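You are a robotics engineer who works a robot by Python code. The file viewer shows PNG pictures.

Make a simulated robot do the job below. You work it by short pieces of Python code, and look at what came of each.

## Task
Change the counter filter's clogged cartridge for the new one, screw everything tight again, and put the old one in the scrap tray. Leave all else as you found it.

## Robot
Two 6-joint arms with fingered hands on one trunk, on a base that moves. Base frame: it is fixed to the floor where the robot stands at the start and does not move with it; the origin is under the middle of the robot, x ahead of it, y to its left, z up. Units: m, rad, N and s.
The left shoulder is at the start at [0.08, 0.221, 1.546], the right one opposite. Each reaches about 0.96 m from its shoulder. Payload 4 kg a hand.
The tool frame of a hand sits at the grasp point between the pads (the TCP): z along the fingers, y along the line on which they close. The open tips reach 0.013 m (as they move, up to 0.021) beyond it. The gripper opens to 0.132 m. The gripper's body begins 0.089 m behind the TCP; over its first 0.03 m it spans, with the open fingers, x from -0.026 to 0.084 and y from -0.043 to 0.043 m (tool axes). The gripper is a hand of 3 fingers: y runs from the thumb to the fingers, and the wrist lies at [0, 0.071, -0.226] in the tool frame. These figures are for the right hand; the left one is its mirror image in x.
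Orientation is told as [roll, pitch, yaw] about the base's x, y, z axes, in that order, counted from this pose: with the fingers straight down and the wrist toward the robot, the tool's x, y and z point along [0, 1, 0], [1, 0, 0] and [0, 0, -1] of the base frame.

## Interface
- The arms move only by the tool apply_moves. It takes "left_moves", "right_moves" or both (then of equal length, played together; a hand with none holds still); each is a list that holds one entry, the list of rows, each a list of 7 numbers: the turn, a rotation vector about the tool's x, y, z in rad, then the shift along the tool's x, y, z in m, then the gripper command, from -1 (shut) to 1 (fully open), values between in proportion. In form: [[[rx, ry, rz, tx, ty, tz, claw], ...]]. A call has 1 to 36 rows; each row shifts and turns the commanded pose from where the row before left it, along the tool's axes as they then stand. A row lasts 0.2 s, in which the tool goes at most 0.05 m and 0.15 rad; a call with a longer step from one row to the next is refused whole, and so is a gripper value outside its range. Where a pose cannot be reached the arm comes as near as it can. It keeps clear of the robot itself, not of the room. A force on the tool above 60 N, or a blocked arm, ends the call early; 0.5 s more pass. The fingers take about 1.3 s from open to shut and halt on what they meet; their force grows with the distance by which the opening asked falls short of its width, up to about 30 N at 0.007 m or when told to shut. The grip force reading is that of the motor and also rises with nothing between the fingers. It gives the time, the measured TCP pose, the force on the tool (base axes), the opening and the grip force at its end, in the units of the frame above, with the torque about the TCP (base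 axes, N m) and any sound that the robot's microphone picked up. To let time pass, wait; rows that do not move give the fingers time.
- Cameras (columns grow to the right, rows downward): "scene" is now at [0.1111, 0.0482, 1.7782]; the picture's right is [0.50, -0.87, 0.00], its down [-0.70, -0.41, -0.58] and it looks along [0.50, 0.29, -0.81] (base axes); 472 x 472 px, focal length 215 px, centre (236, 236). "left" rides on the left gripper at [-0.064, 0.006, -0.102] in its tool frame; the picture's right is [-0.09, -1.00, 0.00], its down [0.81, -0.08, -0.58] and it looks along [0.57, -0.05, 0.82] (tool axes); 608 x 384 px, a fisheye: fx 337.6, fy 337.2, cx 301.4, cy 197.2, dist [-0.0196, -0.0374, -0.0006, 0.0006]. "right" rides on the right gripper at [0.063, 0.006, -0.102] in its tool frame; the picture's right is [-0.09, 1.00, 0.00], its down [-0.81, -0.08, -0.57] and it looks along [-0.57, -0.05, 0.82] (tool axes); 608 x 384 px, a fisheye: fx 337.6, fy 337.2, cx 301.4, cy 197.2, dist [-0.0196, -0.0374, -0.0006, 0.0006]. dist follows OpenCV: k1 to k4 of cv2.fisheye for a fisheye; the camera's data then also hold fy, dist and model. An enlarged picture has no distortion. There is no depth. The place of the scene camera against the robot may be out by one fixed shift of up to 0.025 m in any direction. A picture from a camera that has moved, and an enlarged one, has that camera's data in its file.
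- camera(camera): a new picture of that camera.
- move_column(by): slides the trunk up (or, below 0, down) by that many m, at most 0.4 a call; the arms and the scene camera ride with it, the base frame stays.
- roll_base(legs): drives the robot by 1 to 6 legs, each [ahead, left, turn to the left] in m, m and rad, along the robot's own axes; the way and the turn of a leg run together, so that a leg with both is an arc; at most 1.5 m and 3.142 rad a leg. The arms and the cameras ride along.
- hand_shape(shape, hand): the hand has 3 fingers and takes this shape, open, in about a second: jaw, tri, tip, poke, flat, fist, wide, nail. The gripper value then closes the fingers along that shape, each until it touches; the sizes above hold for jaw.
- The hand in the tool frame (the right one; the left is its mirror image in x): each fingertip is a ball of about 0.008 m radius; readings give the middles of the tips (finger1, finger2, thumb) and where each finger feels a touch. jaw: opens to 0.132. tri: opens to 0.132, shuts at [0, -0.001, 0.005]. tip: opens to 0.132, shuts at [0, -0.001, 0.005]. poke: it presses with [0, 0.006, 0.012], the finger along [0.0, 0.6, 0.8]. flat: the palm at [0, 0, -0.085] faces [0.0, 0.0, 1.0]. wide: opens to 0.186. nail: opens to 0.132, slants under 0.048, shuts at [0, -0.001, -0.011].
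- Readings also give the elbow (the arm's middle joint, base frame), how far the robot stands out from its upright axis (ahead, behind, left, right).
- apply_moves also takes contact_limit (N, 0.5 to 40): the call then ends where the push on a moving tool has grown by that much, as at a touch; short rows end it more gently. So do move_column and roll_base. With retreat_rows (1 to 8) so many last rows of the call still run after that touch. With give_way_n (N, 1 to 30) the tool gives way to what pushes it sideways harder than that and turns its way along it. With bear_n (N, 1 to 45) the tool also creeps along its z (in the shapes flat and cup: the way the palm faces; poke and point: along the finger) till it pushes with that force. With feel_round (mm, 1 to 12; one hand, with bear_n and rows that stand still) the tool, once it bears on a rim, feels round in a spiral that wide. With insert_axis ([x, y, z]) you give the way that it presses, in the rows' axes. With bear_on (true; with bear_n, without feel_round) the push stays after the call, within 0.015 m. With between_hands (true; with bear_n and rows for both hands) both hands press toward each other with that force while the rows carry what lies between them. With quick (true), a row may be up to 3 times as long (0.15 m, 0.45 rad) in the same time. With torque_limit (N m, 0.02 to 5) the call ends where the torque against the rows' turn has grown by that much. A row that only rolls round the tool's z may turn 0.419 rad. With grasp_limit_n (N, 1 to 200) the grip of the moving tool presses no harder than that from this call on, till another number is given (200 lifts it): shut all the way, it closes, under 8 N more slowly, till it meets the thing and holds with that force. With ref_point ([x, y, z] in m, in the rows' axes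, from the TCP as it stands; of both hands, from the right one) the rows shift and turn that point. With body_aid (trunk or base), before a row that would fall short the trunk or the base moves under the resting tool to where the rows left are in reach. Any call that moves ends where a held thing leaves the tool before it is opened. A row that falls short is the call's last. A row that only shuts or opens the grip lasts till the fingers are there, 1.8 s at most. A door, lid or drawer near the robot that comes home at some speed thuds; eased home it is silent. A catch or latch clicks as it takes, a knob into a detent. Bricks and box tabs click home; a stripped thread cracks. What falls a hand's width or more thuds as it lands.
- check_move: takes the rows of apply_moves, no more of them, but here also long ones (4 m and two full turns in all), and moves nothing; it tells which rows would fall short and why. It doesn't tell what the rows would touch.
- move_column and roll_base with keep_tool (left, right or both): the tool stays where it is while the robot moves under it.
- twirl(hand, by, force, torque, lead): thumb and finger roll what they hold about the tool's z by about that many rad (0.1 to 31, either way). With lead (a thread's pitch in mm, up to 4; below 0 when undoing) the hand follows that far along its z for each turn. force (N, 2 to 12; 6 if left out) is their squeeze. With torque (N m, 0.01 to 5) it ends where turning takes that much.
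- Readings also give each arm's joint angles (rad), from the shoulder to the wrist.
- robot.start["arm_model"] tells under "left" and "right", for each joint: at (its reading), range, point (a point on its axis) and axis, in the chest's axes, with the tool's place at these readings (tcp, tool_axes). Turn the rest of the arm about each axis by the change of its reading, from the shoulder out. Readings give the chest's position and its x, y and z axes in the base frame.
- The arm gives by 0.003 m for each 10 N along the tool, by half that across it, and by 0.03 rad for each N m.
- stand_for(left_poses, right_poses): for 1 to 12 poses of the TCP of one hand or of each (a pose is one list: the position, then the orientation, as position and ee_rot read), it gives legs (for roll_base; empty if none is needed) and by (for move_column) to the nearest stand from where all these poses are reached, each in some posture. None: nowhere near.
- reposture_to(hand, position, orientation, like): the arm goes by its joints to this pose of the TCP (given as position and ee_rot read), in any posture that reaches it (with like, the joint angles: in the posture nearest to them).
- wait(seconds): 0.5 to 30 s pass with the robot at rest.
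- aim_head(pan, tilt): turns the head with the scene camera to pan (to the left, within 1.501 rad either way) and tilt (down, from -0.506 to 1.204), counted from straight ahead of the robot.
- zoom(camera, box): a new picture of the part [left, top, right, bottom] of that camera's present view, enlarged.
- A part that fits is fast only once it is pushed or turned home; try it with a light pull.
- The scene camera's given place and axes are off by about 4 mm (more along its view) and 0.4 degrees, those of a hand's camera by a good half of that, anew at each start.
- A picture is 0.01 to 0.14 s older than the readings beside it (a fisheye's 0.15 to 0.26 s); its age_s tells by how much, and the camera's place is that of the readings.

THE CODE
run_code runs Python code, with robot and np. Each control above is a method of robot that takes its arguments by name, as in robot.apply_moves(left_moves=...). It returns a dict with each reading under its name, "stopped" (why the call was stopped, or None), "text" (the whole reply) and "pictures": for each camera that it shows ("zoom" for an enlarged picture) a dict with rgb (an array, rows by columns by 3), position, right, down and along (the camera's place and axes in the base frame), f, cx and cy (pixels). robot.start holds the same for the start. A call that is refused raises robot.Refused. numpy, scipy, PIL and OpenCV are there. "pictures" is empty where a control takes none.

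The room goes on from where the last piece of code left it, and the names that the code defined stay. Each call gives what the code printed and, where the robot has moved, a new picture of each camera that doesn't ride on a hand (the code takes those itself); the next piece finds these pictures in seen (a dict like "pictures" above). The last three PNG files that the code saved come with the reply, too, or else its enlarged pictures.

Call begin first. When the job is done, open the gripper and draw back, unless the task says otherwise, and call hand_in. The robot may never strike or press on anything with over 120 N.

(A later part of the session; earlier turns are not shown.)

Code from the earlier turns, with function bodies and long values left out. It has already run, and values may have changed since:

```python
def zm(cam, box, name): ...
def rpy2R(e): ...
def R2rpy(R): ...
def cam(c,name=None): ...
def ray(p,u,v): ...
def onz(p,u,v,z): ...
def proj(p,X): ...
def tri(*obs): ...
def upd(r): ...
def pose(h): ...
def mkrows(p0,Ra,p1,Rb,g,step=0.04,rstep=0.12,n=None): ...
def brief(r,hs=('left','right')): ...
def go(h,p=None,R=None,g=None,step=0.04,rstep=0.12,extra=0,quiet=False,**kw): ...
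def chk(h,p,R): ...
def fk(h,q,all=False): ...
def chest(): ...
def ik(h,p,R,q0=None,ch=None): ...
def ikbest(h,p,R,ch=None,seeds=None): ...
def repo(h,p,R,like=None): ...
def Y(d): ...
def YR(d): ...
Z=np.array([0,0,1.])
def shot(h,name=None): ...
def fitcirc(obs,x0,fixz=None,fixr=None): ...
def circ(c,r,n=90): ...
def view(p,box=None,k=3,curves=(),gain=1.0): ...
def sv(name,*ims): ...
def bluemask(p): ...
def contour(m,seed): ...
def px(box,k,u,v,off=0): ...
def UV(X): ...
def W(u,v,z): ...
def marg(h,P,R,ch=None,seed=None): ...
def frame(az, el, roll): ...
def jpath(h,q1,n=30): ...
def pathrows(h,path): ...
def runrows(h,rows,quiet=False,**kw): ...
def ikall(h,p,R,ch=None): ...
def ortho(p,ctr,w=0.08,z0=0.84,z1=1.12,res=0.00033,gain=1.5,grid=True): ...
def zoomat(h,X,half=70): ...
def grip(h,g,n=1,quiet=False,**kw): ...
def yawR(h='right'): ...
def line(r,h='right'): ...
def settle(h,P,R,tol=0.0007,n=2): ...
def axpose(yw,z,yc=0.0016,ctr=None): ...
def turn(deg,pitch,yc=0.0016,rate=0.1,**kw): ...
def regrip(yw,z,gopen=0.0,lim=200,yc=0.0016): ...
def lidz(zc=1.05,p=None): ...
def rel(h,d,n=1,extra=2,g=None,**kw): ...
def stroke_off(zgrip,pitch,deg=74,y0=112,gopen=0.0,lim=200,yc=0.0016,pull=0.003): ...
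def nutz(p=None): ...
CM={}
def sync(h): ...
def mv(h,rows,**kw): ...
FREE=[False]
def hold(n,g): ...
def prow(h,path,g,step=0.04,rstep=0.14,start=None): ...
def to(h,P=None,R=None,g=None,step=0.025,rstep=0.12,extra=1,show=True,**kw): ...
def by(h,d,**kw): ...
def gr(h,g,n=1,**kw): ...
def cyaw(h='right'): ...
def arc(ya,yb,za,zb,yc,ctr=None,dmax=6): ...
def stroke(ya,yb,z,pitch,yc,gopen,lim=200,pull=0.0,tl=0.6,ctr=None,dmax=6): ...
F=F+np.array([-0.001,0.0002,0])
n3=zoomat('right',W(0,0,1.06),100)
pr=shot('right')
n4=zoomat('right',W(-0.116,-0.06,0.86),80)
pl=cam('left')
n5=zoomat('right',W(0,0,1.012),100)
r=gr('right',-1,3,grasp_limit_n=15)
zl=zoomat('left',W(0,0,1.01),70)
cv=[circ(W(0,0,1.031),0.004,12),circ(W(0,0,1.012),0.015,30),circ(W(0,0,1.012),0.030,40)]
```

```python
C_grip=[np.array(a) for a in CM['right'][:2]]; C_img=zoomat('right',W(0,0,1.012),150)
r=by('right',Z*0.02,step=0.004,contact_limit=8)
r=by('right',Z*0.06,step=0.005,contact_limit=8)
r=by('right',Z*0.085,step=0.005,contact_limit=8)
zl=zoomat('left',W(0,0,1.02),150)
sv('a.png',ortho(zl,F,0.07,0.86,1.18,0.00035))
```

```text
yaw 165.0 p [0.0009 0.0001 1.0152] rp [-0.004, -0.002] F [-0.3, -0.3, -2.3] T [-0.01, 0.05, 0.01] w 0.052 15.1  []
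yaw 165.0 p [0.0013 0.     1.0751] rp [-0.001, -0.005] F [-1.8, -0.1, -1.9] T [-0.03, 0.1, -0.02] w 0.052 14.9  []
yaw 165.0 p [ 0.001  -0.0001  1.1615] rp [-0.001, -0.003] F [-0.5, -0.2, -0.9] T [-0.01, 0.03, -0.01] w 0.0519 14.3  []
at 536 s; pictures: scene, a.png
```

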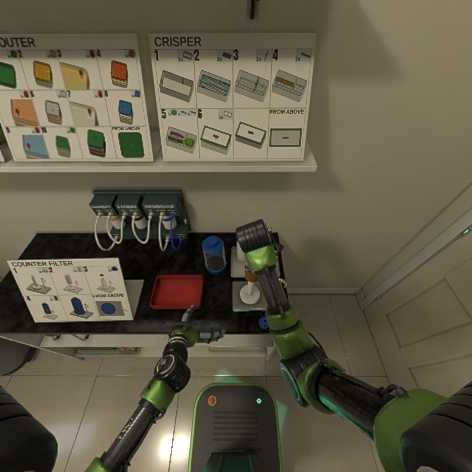

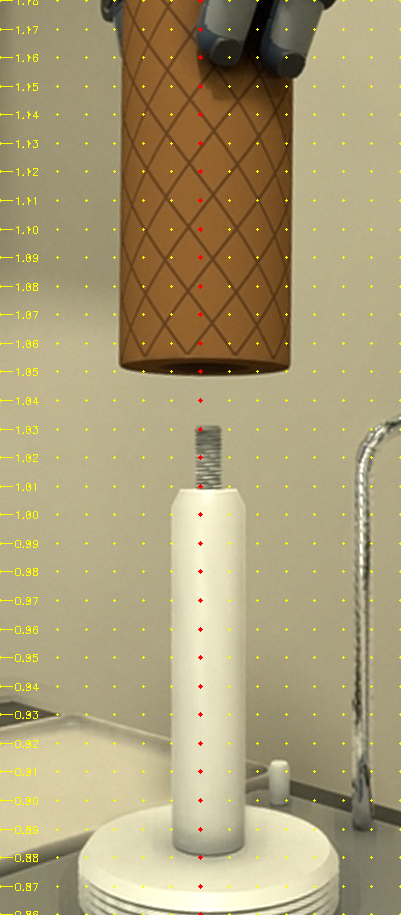

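```python
FREE[0]=True
print([(z,marg('right',W(0.01,0.30,z),YR(180))) for z in (1.16,1.1,1.03,0.96)])
r=to('right',W(0.0,0.15,1.16),YR(172))
r=to('right',W(0.01,0.30,1.08),YR(180))
r=upd(robot.move_column(by=-0.10,keep_tool='both')); brief(r); print(r['chest position'])
sync('right')
print([(z,marg('right',W(0.01,0.325,z),YR(180))) for z in (1.08,1.03,0.96)])
r=to('right',W(0.01,0.325,1.01),YR(180),step=0.015)
pr=shot('right'); pl=cam('left')
sv('a.png',view(pr,None,1.5,[circ(W(0.01,0.325,0.85),0.03,30)],1.4),view(pl,None,1.5,(),1.4)[::-1,::-1])
```

```text
[(1.16, 0.59), (1.1, 0.73), (1.03, 0.81), (0.96, 0.25)]
yaw 172.0 p [0.0009 0.1491 1.1596] rp [0.004, -0.003] F [0.3, -0.6, -1.8] T [-0.02, 0.01, 0.0] w 0.0519 15.0  []
yaw 180.0 p [0.0084 0.2998 1.0802] rp [0.0, -0.004] F [-0.5, 0.5, -0.7] T [0.01, 0.03, -0.02] w 0.0518 14.9  []
left p [0.5105, 0.4792, 0.9988] rot [0.873, -0.002, -2.094] F [0.1, -0.3, 0.1] T [0.01, 0.0, 0.01] w 0.1321 ff 0.1
right p [0.6503, 0.6343, 1.0792] rot [0.0, -0.004, -2.97] F [0.7, 0.5, -0.7] T [-0.01, -0.03, 0.0] w 0.0518 ff 15.1
  > right_touch: [[0.0103, 0.0307, 0.0041], [-0.0089, 0.0288, 0.0054], [0.0012, -0.0264, 0.0035]]
[0.1599, 0.3118, 1.4791]
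[(1.08, 0.58), (1.03, 0.69), (0.96, 0.79)]
yaw 180.0 p [0.0101 0.3241 1.0097] rp [-0.003, 0.004] F [-0.2, 0.3, -1.8] T [0.05, 0.01, 0.01] w 0.051 15.1  []
at 544 s; pictures: scene, a.png
```

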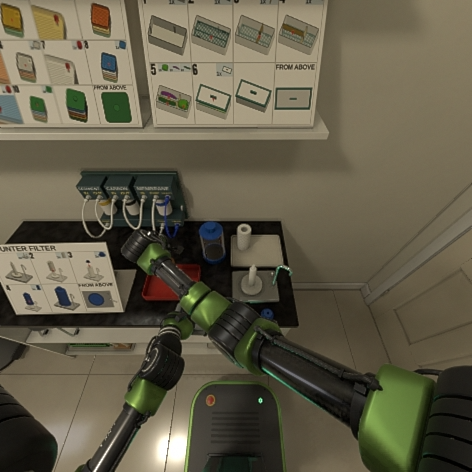

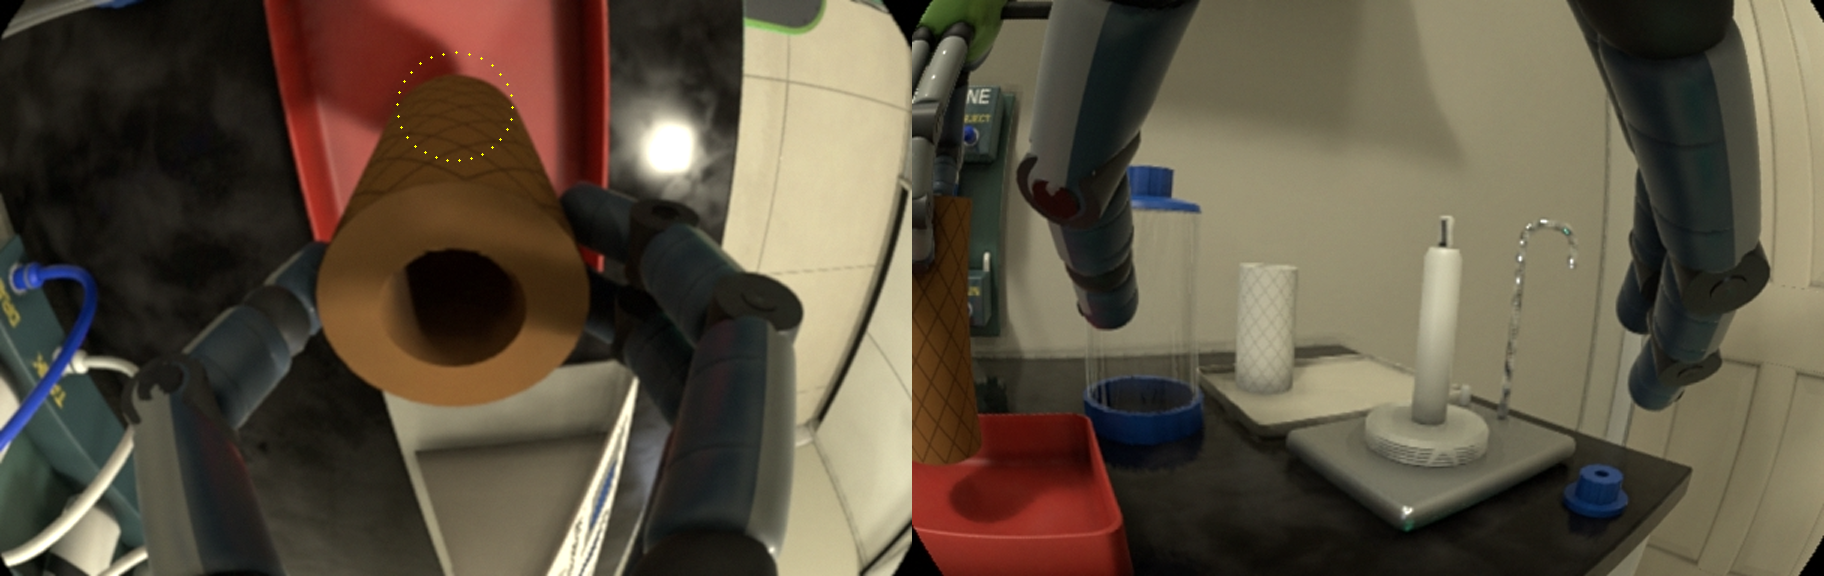

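```python
r=to('right',W(0.01,0.325,0.97),step=0.008,contact_limit=5)
FREE[0]=False
r=by('right',-Z*0.02,step=0.0015,contact_limit=3.5)
r=upd(robot.wait(seconds=0.6)); line(r)
for g in (-0.1,0.0,0.15,0.4): r=gr('right',g,1); line(r)
r=by('right',Z*0.07,step=0.012)
pr=shot('right'); pl=cam('left')
sv('a.png',view(pr,None,1.5,(),1.4),view(pl,None,1.5,(),1.4)[::-1,::-1])
```

```text
yaw 180.0 p [0.0108 0.3251 0.9715] rp [-0.001, 0.004] F [0.0, -1.4, -1.2] T [0.0, -0.01, 0.01] w 0.0507 15.5  []
yaw 180.0 p [0.0093 0.3234 0.9608] rp [-0.001, 0.004] F [0.9, 1.0, 1.1] T [-0.03, -0.02, 0.02] w 0.051 14.9 stopped in row 11 (right hand): the force on the tool changed by as much as was asked; the commanded pose now lies on the row's line, as far along as the tool got []
yaw 180.0 p [0.0093 0.3233 0.9608] rp [-0.001, 0.004] F [-0.8, 0.5, 0.3] T [0.02, 0.0, -0.03] w 0.051 14.8  []
yaw 180.0 p [0.0105 0.3239 0.9599] rp [-0.001, 0.004] F [-0.4, 0.8, -0.1] T [0.02, 0.0, 0.01] w 0.0589 0.1  []
yaw 180.0 p [0.0104 0.324  0.9599] rp [-0.003, 0.004] F [-0.2, 0.1, -0.5] T [-0.02, 0.0, 0.03] w 0.0659 0.0  []
yaw 180.0 p [0.0104 0.3241 0.96  ] rp [-0.003, 0.004] F [0.5, 0.1, -0.2] T [0.01, -0.03, -0.01] w 0.0756 0.0  []
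yaw 180.0 p [0.0104 0.3241 0.96  ] rp [-0.003, 0.004] F [-0.8, 0.4, -0.3] T [0.02, -0.02, -0.04] w 0.0929 0.0  []
yaw 180.0 p [0.0101 0.3246 1.0298] rp [-0.003, 0.004] F [-0.1, -0.5, 0.7] T [0.02, 0.0, 0.01] w 0.0929 0.1  []
at 555 s; pictures: scene, a.png
```

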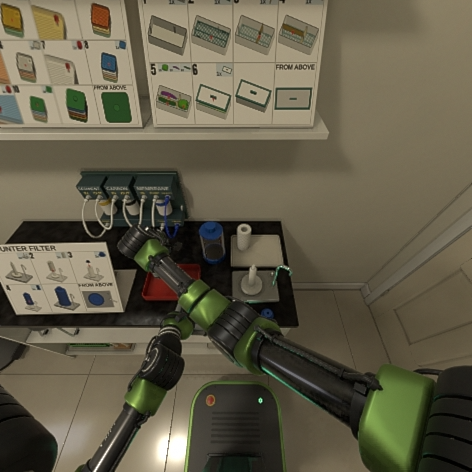

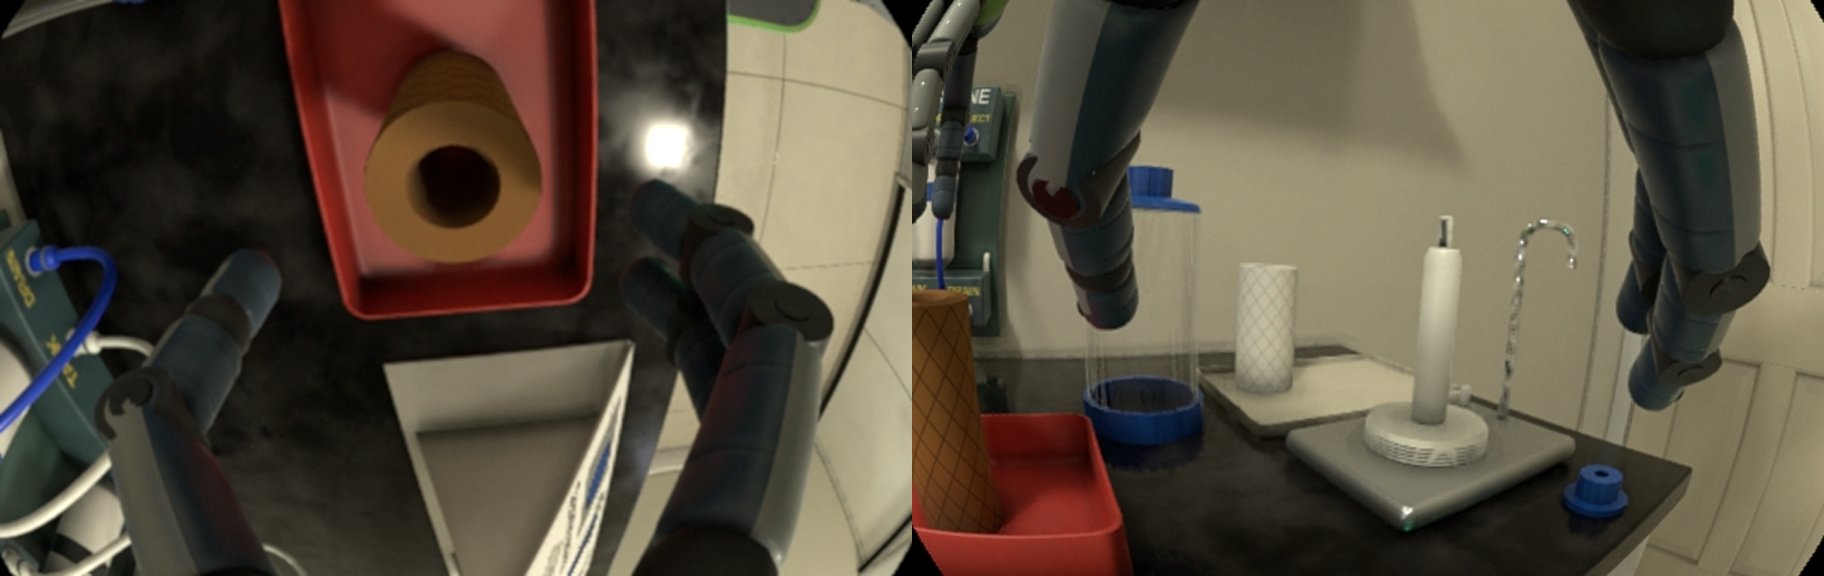

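```python
r=to('right',W(0.0,0.30,1.10),YR(175))
r=to('right',W(0.02,0.03,1.10),YR(165),step=0.03)
r=to('right',W(0.12,0.02,1.08),YR(165),step=0.025)
Nw=np.array([0.8997,0.4034,0])
P=Nw+Z*1.04; chk('right',P,YR(165))
r=to('right',P,YR(165),step=0.02,extra=3)
upd(robot.wait(seconds=0.5)); n6=zoomat('right',Nw+Z*0.976,100)
zl=zoomat('left',Nw+Z*0.93,70)
cv=[circ(Nw+Z*0.976,0.015,30),circ(Nw+Z*0.976,0.030,40)]
sv('a.png',view(n6,None,1.3,cv,1.0),ortho(zl,Nw,0.07,0.84,1.03,0.00024))
```

```text
yaw 175.0 p [-0.0001  0.3021  1.1036] rp [0.004, -0.002] F [-0.5, 0.5, 0.0] T [0.0, 0.0, 0.0] w 0.093 0.2  []
yaw 164.8 p [0.0201 0.0304 1.1004] rp [0.002, 0.001] F [0.7, -0.2, -0.4] T [0.02, 0.03, 0.04] w 0.093 0.0  []
yaw 164.8 p [0.1192 0.0205 1.0793] rp [0.004, -0.003] F [-0.4, -0.3, 0.3] T [0.0, 0.0, 0.05] w 0.093 0.0  []
every row is in reach
right fingertips at the last pose, as now bent (base frame): [[0.846, 0.396, 1.035], [0.848, 0.42, 1.036], [0.956, 0.398, 1.037]]
yaw 164.8 p [0.2149 0.0304 1.0399] rp [0.004, -0.001] F [-0.7, -0.2, 0.3] T [0.02, -0.01, -0.02] w 0.093 0.1  []
at 563 s; pictures: scene, a.png
```

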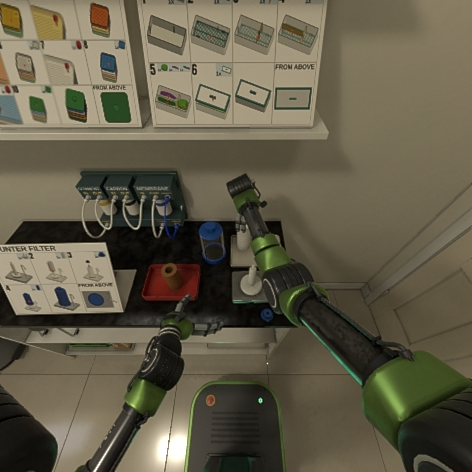

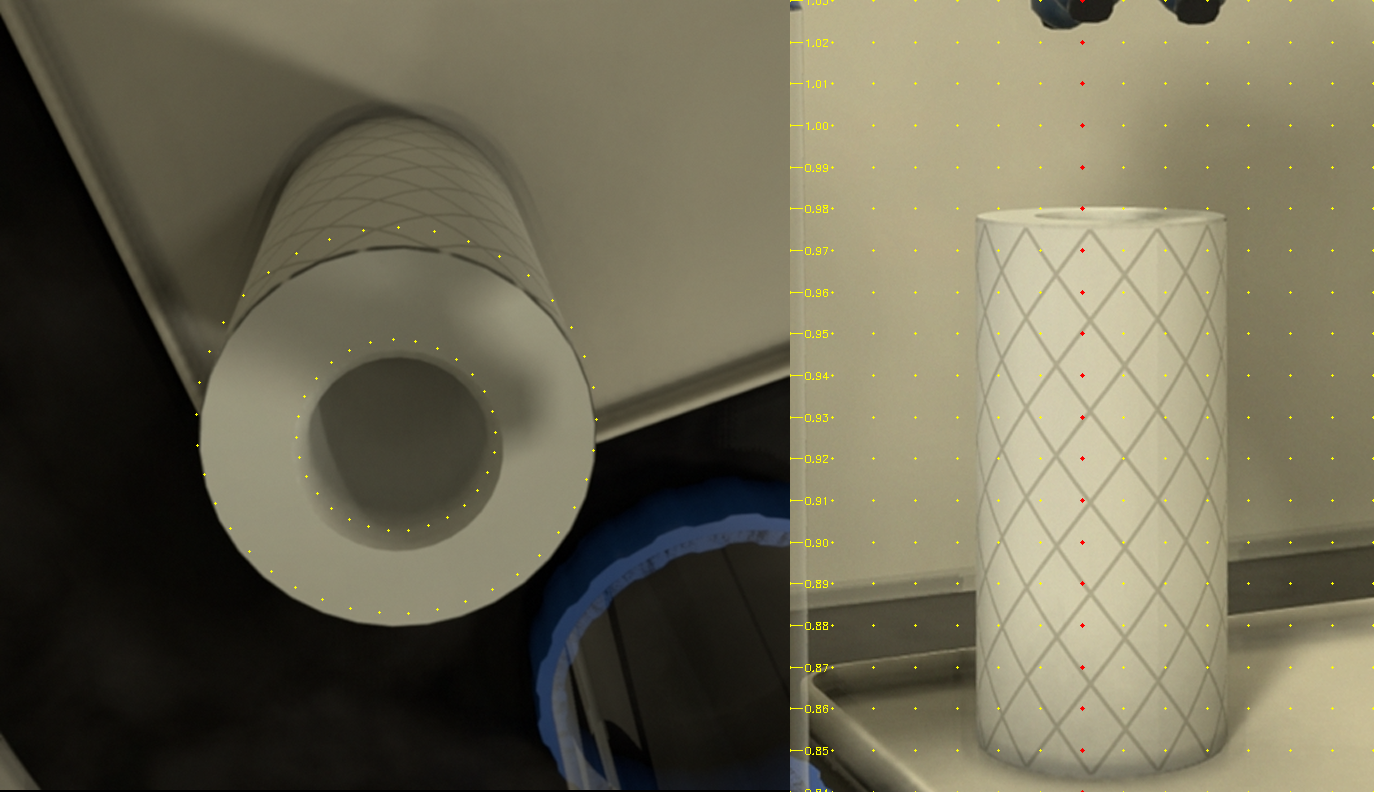

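```python
P=Nw+Z*0.962; chk('right',P,YR(165))
r=to('right',P,YR(165),step=0.01,contact_limit=4)
r=gr('right',-1,2,grasp_limit_n=6); brief(r,('right',))
r=gr('right',-1,3,grasp_limit_n=20); brief(r,('right',)); print(r['right_fingertips'])
r=by('right',Z*0.045,step=0.008)
zl=zoomat('left',Nw+Z*0.96,70); n7=zoomat('right',CM['right'][0]+Z*0.015,150)
sv('a.png',view(n7,None,1,(),1.0),view(C_img,None,1),ortho(zl,Nw,0.07,0.86,1.05,0.0003))
```

```text
every row is in reach
right fingertips at the last pose, as now bent (base frame): [[0.846, 0.396, 0.957], [0.848, 0.42, 0.957], [0.955, 0.398, 0.958]]
yaw 164.8 p [0.2155 0.0295 0.9626] rp [0.004, -0.003] F [-0.3, -0.2, -0.3] T [0.03, -0.03, -0.01] w 0.093 0.1  []
right p [0.9002, 0.4022, 0.9624] rot [0.002, -0.001, 3.048] F [-0.7, 0.1, 0.2] T [-0.02, 0.02, 0.0] w 0.0524 ff 6.0
  > right_touch: [[0.0086, 0.0282, 0.0052], [-0.0078, 0.027, 0.0061], [0.0008, -0.0285, 0.0042]]
  > right joints allow a turn about the tool's z of: [0.524, -0.349]
right p [0.9002, 0.4036, 0.9625] rot [0.002, -0.003, 3.048] F [-1.2, 0.3, 0.7] T [-0.03, 0.11, 0.0] w 0.0512 ff 20.0
  > right_touch: [[0.0088, 0.0277, 0.0056], [-0.0091, 0.0275, 0.0046], [0.0005, -0.0286, 0.0029]]
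  > right joints allow a turn about the tool's z of: [0.524, -0.349]
[[0.0121, 0.034, 0.0052], [-0.0113, 0.0314, 0.0052], [-0.0003, -0.0347, 0.0046]]
yaw 164.8 p [0.216  0.0297 1.0079] rp [0.004, -0.001] F [-0.3, -0.1, -0.8] T [0.03, 0.01, 0.0] w 0.0512 19.9  []
at 572 s; pictures: scene, a.png
```

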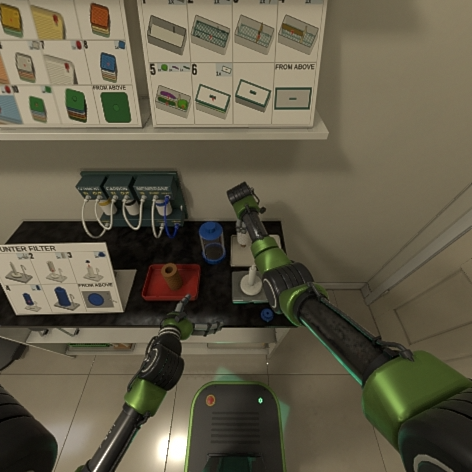

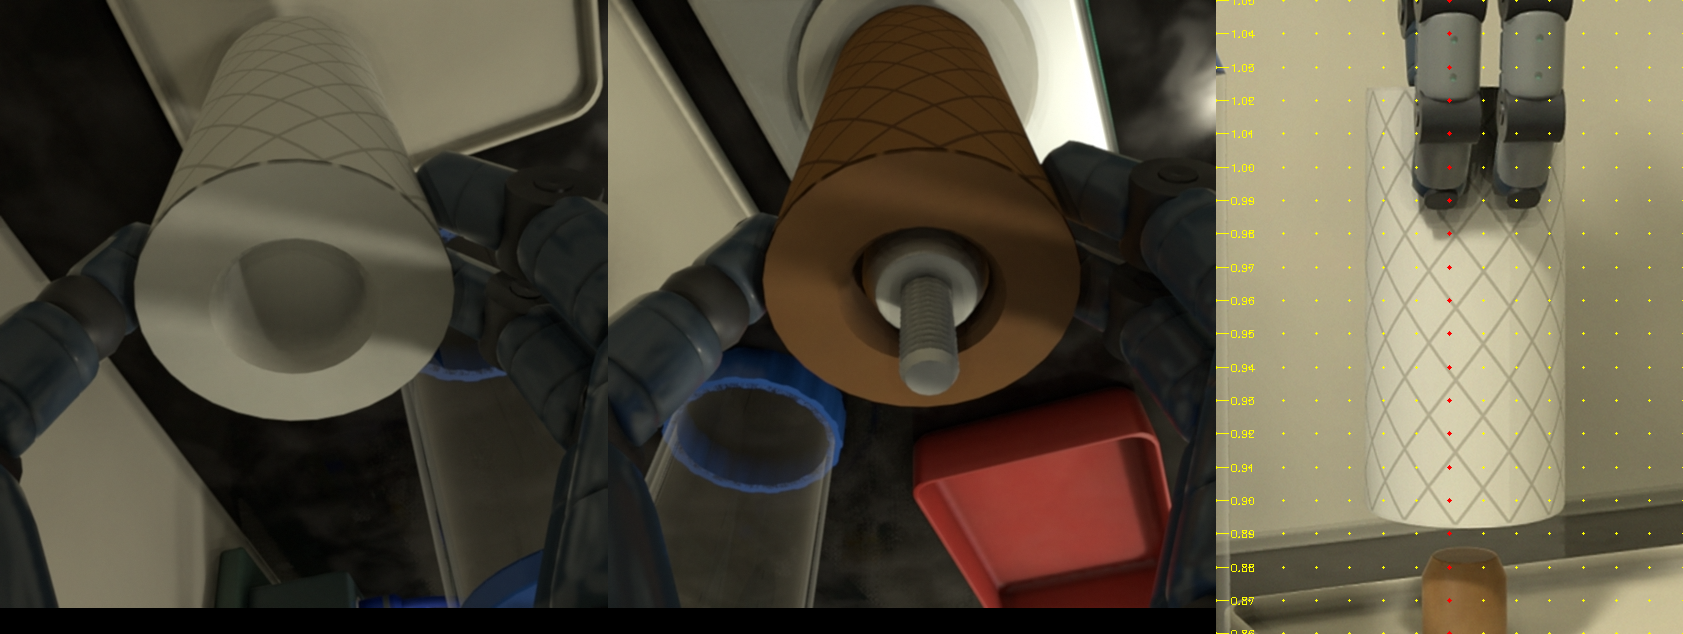

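```python
FREE[0]=True
r=by('right',Z*0.03,step=0.01)
r=to('right',W(0.085,0.01,1.06),YR(165),step=0.02)
zl=zoomat('left',Nw+Z*0.87,45); pl=cam('left')
sv('a.png',zl['rgb'][::-1,::-1],view(pl,None,1.5,(),1.4)[::-1,::-1])
```

```text
yaw 164.8 p [0.2155 0.0302 1.0364] rp [0.002, -0.001] F [0.3, 0.3, -0.6] T [0.03, 0.01, 0.02] w 0.0512 19.6  []
yaw 164.8 p [0.0856 0.0087 1.0607] rp [0.002, -0.001] F [-0.6, 0.3, -1.3] T [0.03, 0.01, 0.03] w 0.0512 20.2  []
at 575 s; pictures: scene, a.png
```

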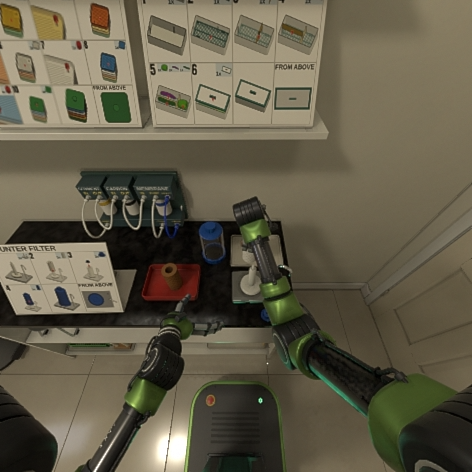

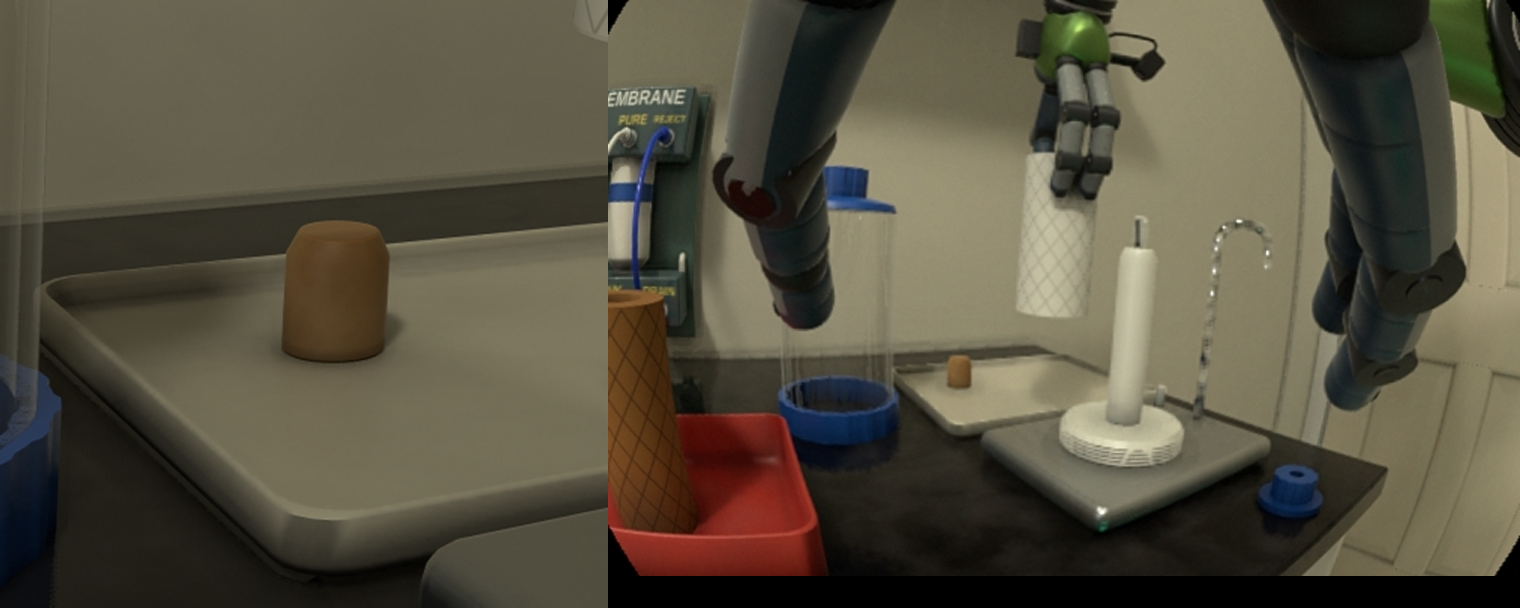

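```python
r=to('right',W(0.068,0.005,1.06),YR(165),step=0.02)
r=upd(robot.move_column(by=0.10,keep_tool='both')); brief(r); print(r['chest position'])
sync('right')
r=to('right',W(0.066,0.005,1.11),YR(165),step=0.015)
r=to('right',W(0.064,0.003,1.158),YR(165),step=0.015)
r=to('right',W(0.0,0.0,1.158),YR(165),step=0.015)
r=to('right',W(0.0,0.0,1.146),YR(165),step=0.004,extra=3,contact_limit=3)
zl=zoomat('left',W(0,0,1.05),110); n8=zoomat('right',W(0,0,1.0),60)
sv('a.png',ortho(zl,F,0.06,0.95,1.17,0.00025),view(n8,None,1.3,[circ(W(0,0,0.887),0.0445,40)],1.0))
```

```text
yaw 165.1 p [0.0692 0.0037 1.0611] rp [-0.003, -0.002] F [-0.3, -0.8, -0.7] T [0.0, -0.01, 0.01] w 0.0512 19.5  []
left p [0.5106, 0.4777, 0.9975] rot [0.873, -0.002, -2.094] F [-0.1, -0.2, 0.0] T [0.02, 0.01, 0.05] w 0.1321 ff 0.1
right p [0.7604, 0.3524, 1.0612] rot [-0.003, -0.002, 3.053] F [-0.3, 0.5, -0.5] T [-0.04, 0.03, -0.02] w 0.0512 ff 20.1
  > right_touch: [[0.01, 0.0288, 0.0052], [-0.009, 0.0283, 0.0053], [-0.0001, -0.0283, 0.0038]]
[0.1595, 0.3107, 1.5789]
yaw 165.2 p [0.0656 0.005  1.1082] rp [-0.003, -0.002] F [-1.6, -0.5, -1.4] T [0.02, 0.03, 0.01] w 0.0512 19.9  []
yaw 164.7 p [0.0622 0.0041 1.1582] rp [0.003, 0.002] F [0.0, 0.4, -0.9] T [0.02, 0.0, 0.0] w 0.0512 19.7  []
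yaw 164.8 p [-0.0014 -0.0002  1.1561] rp [0.002, 0.002] F [0.7, 0.4, -0.5] T [0.01, -0.02, 0.01] w 0.0512 20.3  []
yaw 164.8 p [-0.0001 -0.0008  1.1467] rp [0.003, 0.0] F [-0.7, 1.0, -0.5] T [0.04, 0.01, 0.0] w 0.0512 19.8  []
at 584 s; pictures: scene, a.png
```

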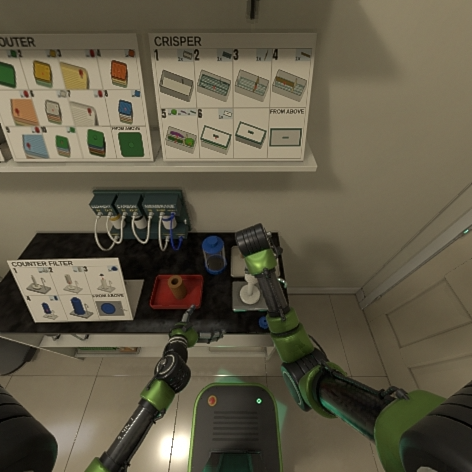

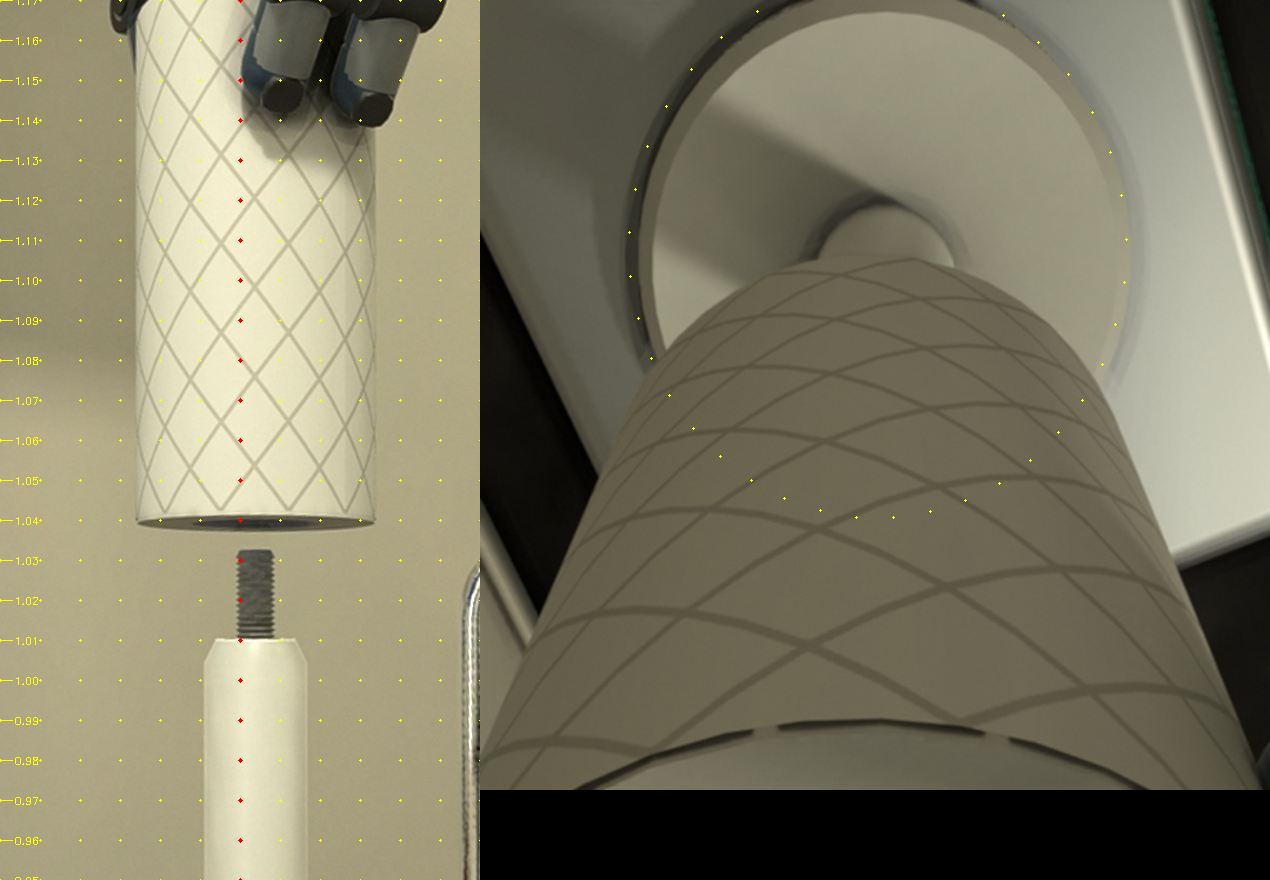

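```python
FREE[0]=False
r=by('right',-Z*0.05,step=0.003,contact_limit=4)
if not r['stopped']: r=by('right',-Z*0.088,step=0.005,contact_limit=4)
if not r['stopped']: r=by('right',-Z*0.018,step=0.0015,contact_limit=4)
r=upd(robot.wait(seconds=0.6)); line(r)
zl=zoomat('left',W(0,0,0.96),110); n8=zoomat('right',W(0,0,1.012),150)
sv('a.png',ortho(zl,F,0.06,0.85,1.07,0.00025),view(n8,None,1.3,(),1.0))
```

```text
yaw 164.8 p [0.0004 0.0003 1.0969] rp [0.003, -0.003] F [-1.4, 0.3, -0.8] T [-0.01, 0.08, 0.01] w 0.0512 20.4  []
yaw 165.2 p [-0.0001 -0.0005  1.0225] rp [0.002, 0.001] F [-3.8, 1.4, -2.1] T [0.02, 0.1, -0.03] w 0.0512 20.1 stopped in row 17 (right hand): the force on the tool changed by as much as was asked; the commanded pose now lies on the row's line, as far along as the tool got []
yaw 165.2 p [ 0.     -0.0006  1.0229] rp [0.002, 0.001] F [-4.0, 1.6, -2.1] T [0.02, 0.09, 0.0] w 0.0511 19.7  []
at 593 s; pictures: scene, a.png
```

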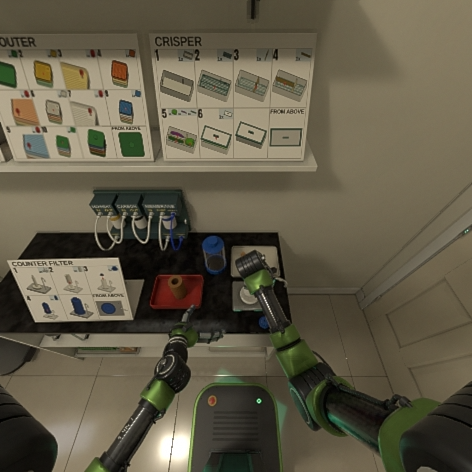

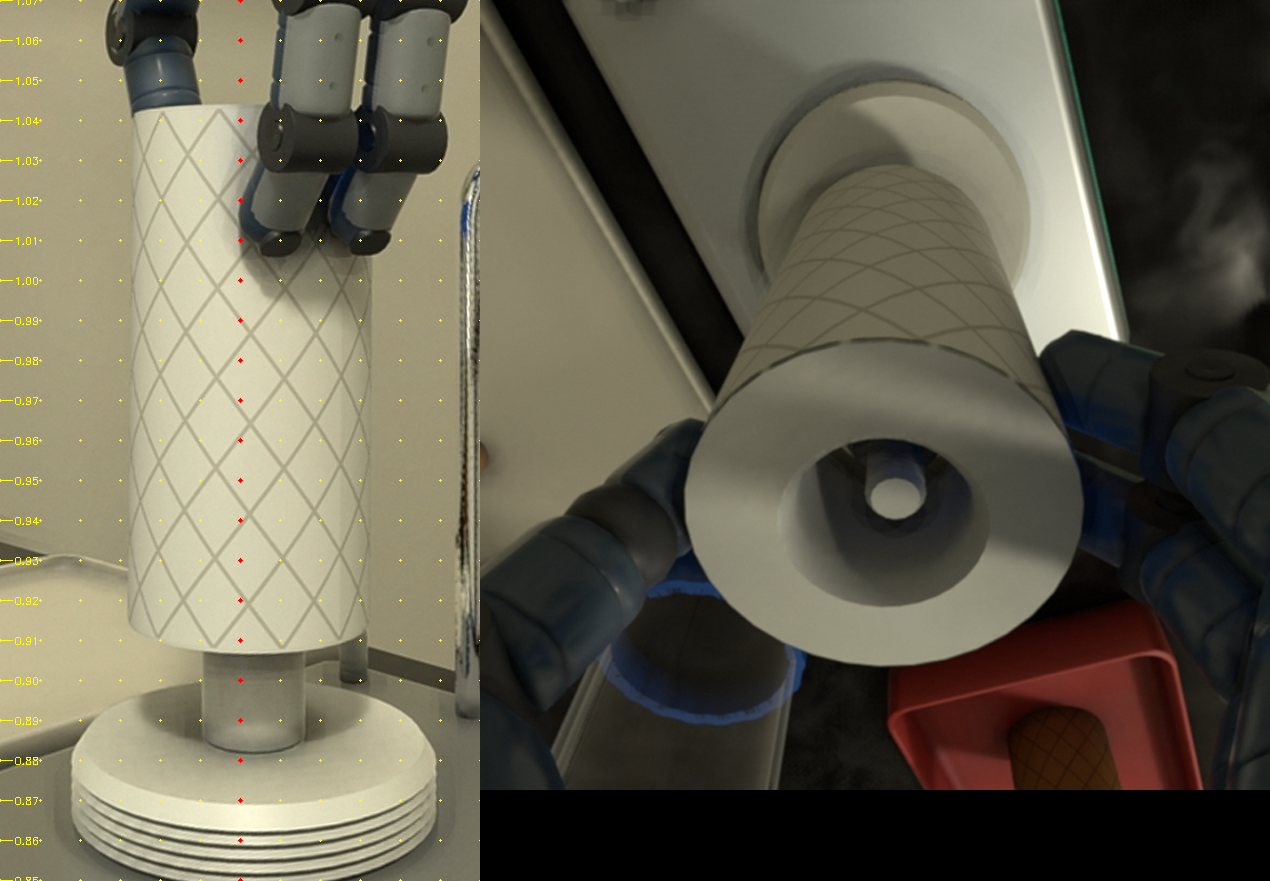

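```python
r=by('right',[-0.0012,0.0003,0],extra=3)
r=by('right',-Z*0.02,step=0.003,contact_limit=5)
if not r['stopped']: r=by('right',-Z*0.014,step=0.001,contact_limit=5)
r=upd(robot.wait(seconds=0.6)); line(r)
zl=zoomat('left',W(0,0,0.96),110); n8=zoomat('right',W(0,0,1.012),150)
sv('a.png',ortho(zl,F,0.06,0.85,1.07,0.00025),view(n8,None,1.3,(),1.0))
```

```text
yaw 165.2 p [-0.0015  0.0009  1.0237] rp [0.0, 0.003] F [-0.9, 2.3, -0.8] T [0.02, 0.02, 0.0] w 0.0512 20.2  []
yaw 165.2 p [-0.0017  0.0005  1.0048] rp [0.0, 0.003] F [-3.1, 2.5, 1.5] T [0.03, 0.02, -0.05] w 0.0511 19.5  []
yaw 165.3 p [-0.0002  0.0005  0.9959] rp [0.002, 0.005] F [-2.8, 1.0, 0.9] T [-0.01, -0.01, 0.02] w 0.0511 20.4 stopped in row 16 (right hand): the force on the tool changed by as much as was asked; the commanded pose now lies on the row's line, as far along as the tool got []
yaw 165.3 p [-0.0002  0.0004  0.9959] rp [0.001, 0.007] F [-3.3, 2.3, 2.1] T [0.0, -0.06, 0.02] w 0.0511 20.0  []
at 600 s; pictures: scene, a.png
```

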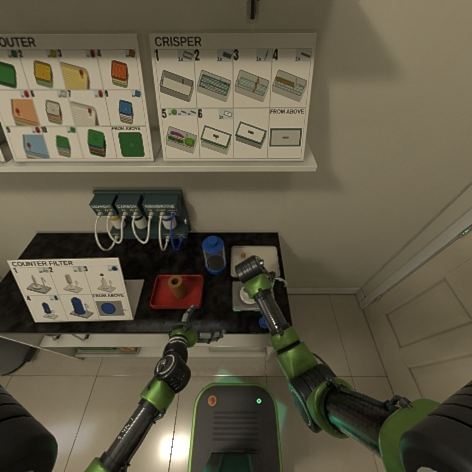

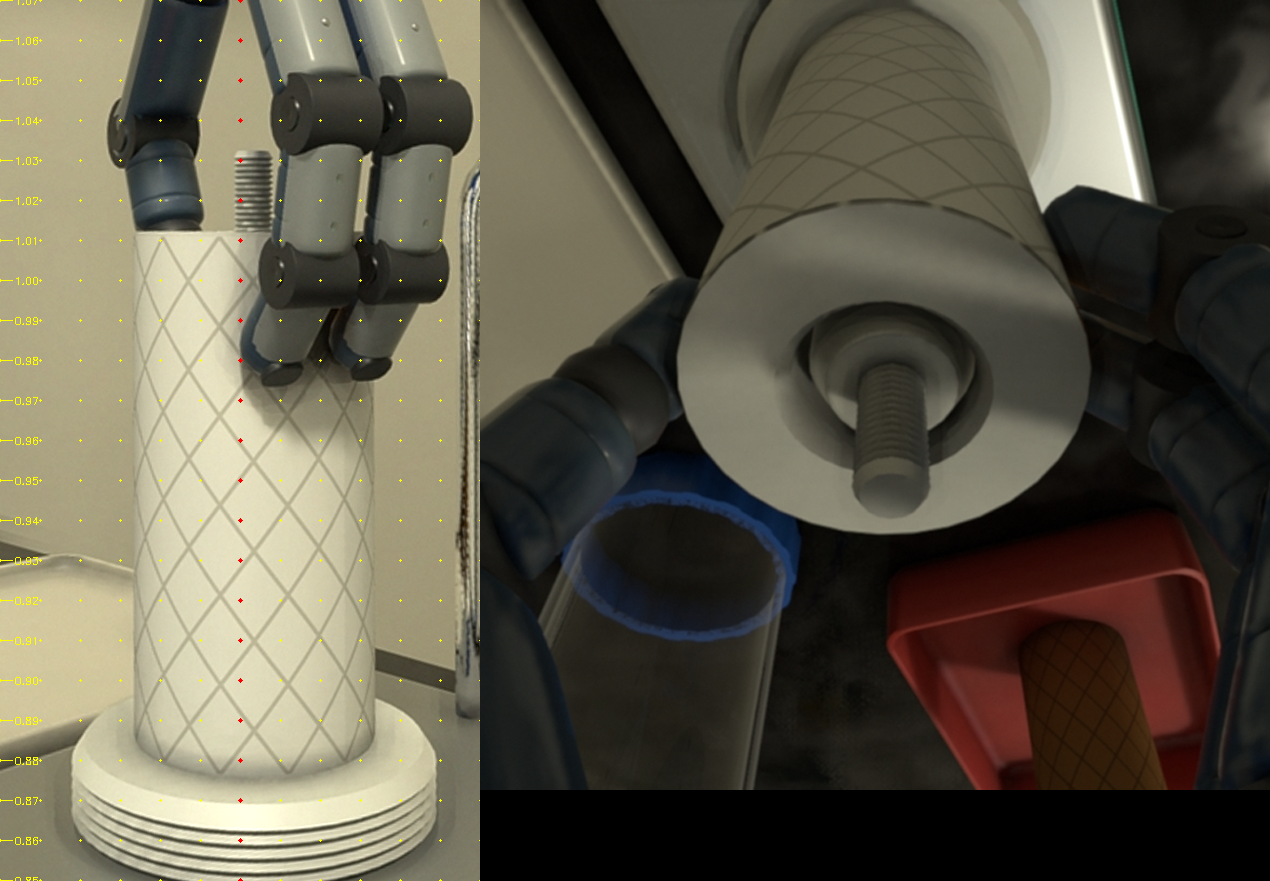

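```python
for g in (-0.1,0.05,0.35): r=gr('right',g,1); line(r)
r=to('right',W(0,0,1.075),YR(165),step=0.012)
r=to('right',W(-0.116,-0.05,1.07),g=-0.25,step=0.025)
r=to('right',W(-0.116,-0.0607,0.91),step=0.025,extra=3)
upd(robot.wait(seconds=0.5)); n9=zoomat('right',W(-0.116,-0.06,0.86),80)
zl=zoomat('left',W(0,0,0.96),110)
sv('a.png',view(n4,None,1),view(n9,None,1),ortho(zl,F,0.06,0.85,1.05,0.00033))
```

```text
yaw 165.2 p [-0.0005  0.0009  0.996 ] rp [0.0, 0.006] F [-0.5, -0.2, 0.6] T [0.01, 0.01, -0.01] w 0.059 0.0  []
yaw 165.2 p [-0.0008  0.0011  0.9959] rp [0.0, 0.006] F [-0.3, 0.1, 0.8] T [0.03, 0.01, -0.02] w 0.068 0.1  []
yaw 165.2 p [-0.0007  0.0011  0.9959] rp [0.002, 0.006] F [0.0, -0.5, 0.3] T [0.0, -0.03, -0.01] w 0.0878 0.0  []
yaw 165.4 p [-0.0005 -0.0001  1.0738] rp [0.0, 0.006] F [0.3, 0.3, -0.4] T [0.0, -0.03, -0.04] w 0.0878 0.0  []
yaw 165.2 p [-0.1169 -0.0515  1.0677] rp [0.0, 0.007] F [0.4, 0.7, 0.1] T [-0.02, 0.01, 0.0] w 0.0496 0.1  []
yaw 165.2 p [-0.1186 -0.0601  0.9096] rp [0.0, 0.004] F [0.4, -0.3, 0.6] T [-0.01, -0.01, 0.0] w 0.0496 0.0  []
at 610 s; pictures: scene, a.png
```

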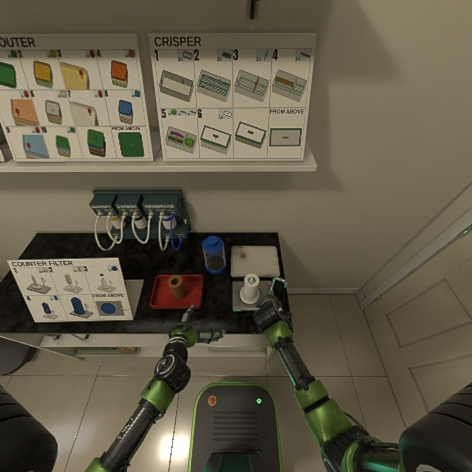

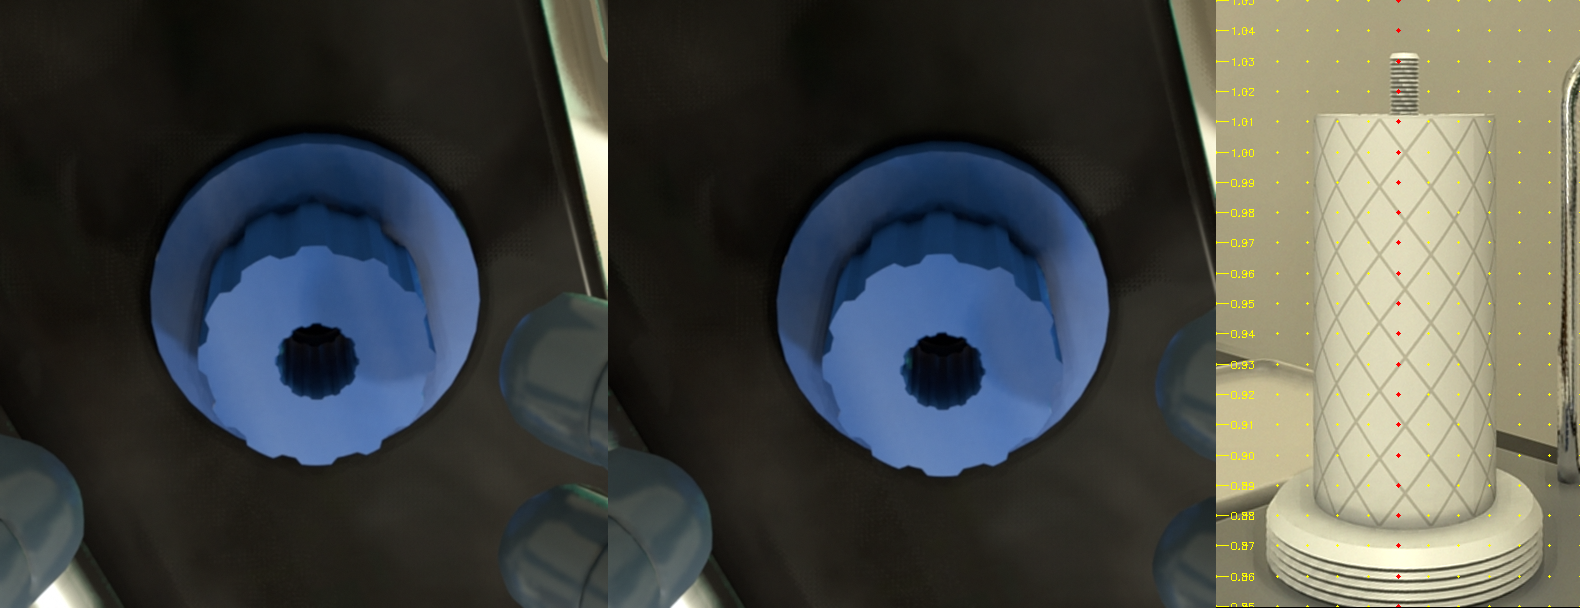

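```python
pp=cam('right'); p_,R_=pose('right')
MT=dict(position=R_.T@(pp['position']-p_),right=R_.T@pp['right'],down=R_.T@pp['down'],along=R_.T@pp['along']); print(MT)
def tl(p): q=dict(p); q.update(MT); return q
print('release',onz(tl(n4),317,361,0.042),'now',onz(tl(n9),943-608,371,0.042))
print('held before',onz(tl(n3),(1127-750)/1.2,454/1.2,0.002))
```

```text
{'position': array([ 0.0628,  0.0071, -0.1008]), 'right': array([-0.0927,  0.9957,  0.0011]), 'down': array([-0.8149, -0.0753, -0.5747]), 'along': array([-0.5722, -0.0543,  0.8183])}
release [-0.0042  0.0038  0.042 ] now [-0.0037  0.0015  0.042 ]
held before [-0.0034  0.0042  0.002 ]
at 610 s; pictures: none, as the robot has not moved
```

```python
R=CM['right'][1]
r=by('right',R@np.array([0.0005,-0.0023,0])-Z*0.02,step=0.007)
r=by('right',-Z*0.019,step=0.003,contact_limit=4)
r=gr('right',-1,2,grasp_limit_n=6); brief(r,('right',))
r=gr('right',-1,3,grasp_limit_n=200); brief(r,('right',)); print(r['right_fingertips'])
r=by('right',Z*0.04,step=0.008)
upd(robot.wait(seconds=0.5)); n10=zoomat('right',CM['right'][0]-Z*0.01,100); zl=zoomat('left',CM['right'][0],40)
sv('a.png',view(n3,None,1),view(n10,None,1),ortho(zl,CM['right'][0],0.04,0.87,0.95,0.00014))
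```

```text
yaw 165.2 p [-0.1149 -0.0606  0.8893] rp [0.0, 0.004] F [-0.4, -0.2, -0.4] T [0.01, 0.03, -0.02] w 0.0496 0.0  []
yaw 165.2 p [-0.1155 -0.0605  0.871 ] rp [0.0, 0.004] F [0.7, -0.5, 0.7] T [0.03, -0.02, -0.03] w 0.0496 0.1  []
right p [0.5893, 0.2573, 0.8709] rot [0.0, 0.004, 3.055] F [-1.0, 0.0, 0.5] T [0.0, -0.01, -0.02] w 0.0238 ff 5.6
  > right_touch: [[0.008, 0.0153, 0.0044], [-0.0075, 0.0149, 0.0053], [-0.0012, -0.0145, 0.0047]]
  > right joints allow a turn about the tool's z of: [2.269, -0.349]
right p [0.5894, 0.2573, 0.8708] rot [0.0, 0.004, 3.055] F [-0.4, -0.1, 0.4] T [-0.02, 0.01, -0.03] w 0.0238 ff 30.2
  > right_touch: [[0.0092, 0.0148, 0.0053], [-0.0076, 0.0164, 0.0045], [-0.0014, -0.0133, 0.0037]]
  > right joints allow a turn about the tool's z of: [2.269, -0.349]
[[0.0118, 0.0189, 0.0042], [-0.0122, 0.0188, 0.0048], [-0.0003, -0.0168, 0.0033]]
yaw 165.3 p [-0.1155 -0.0609  0.9108] rp [0.0, 0.004] F [0.6, -0.5, -0.4] T [0.01, 0.0, 0.05] w 0.0241 30.6  []
at 618 s; pictures: scene, a.png
```

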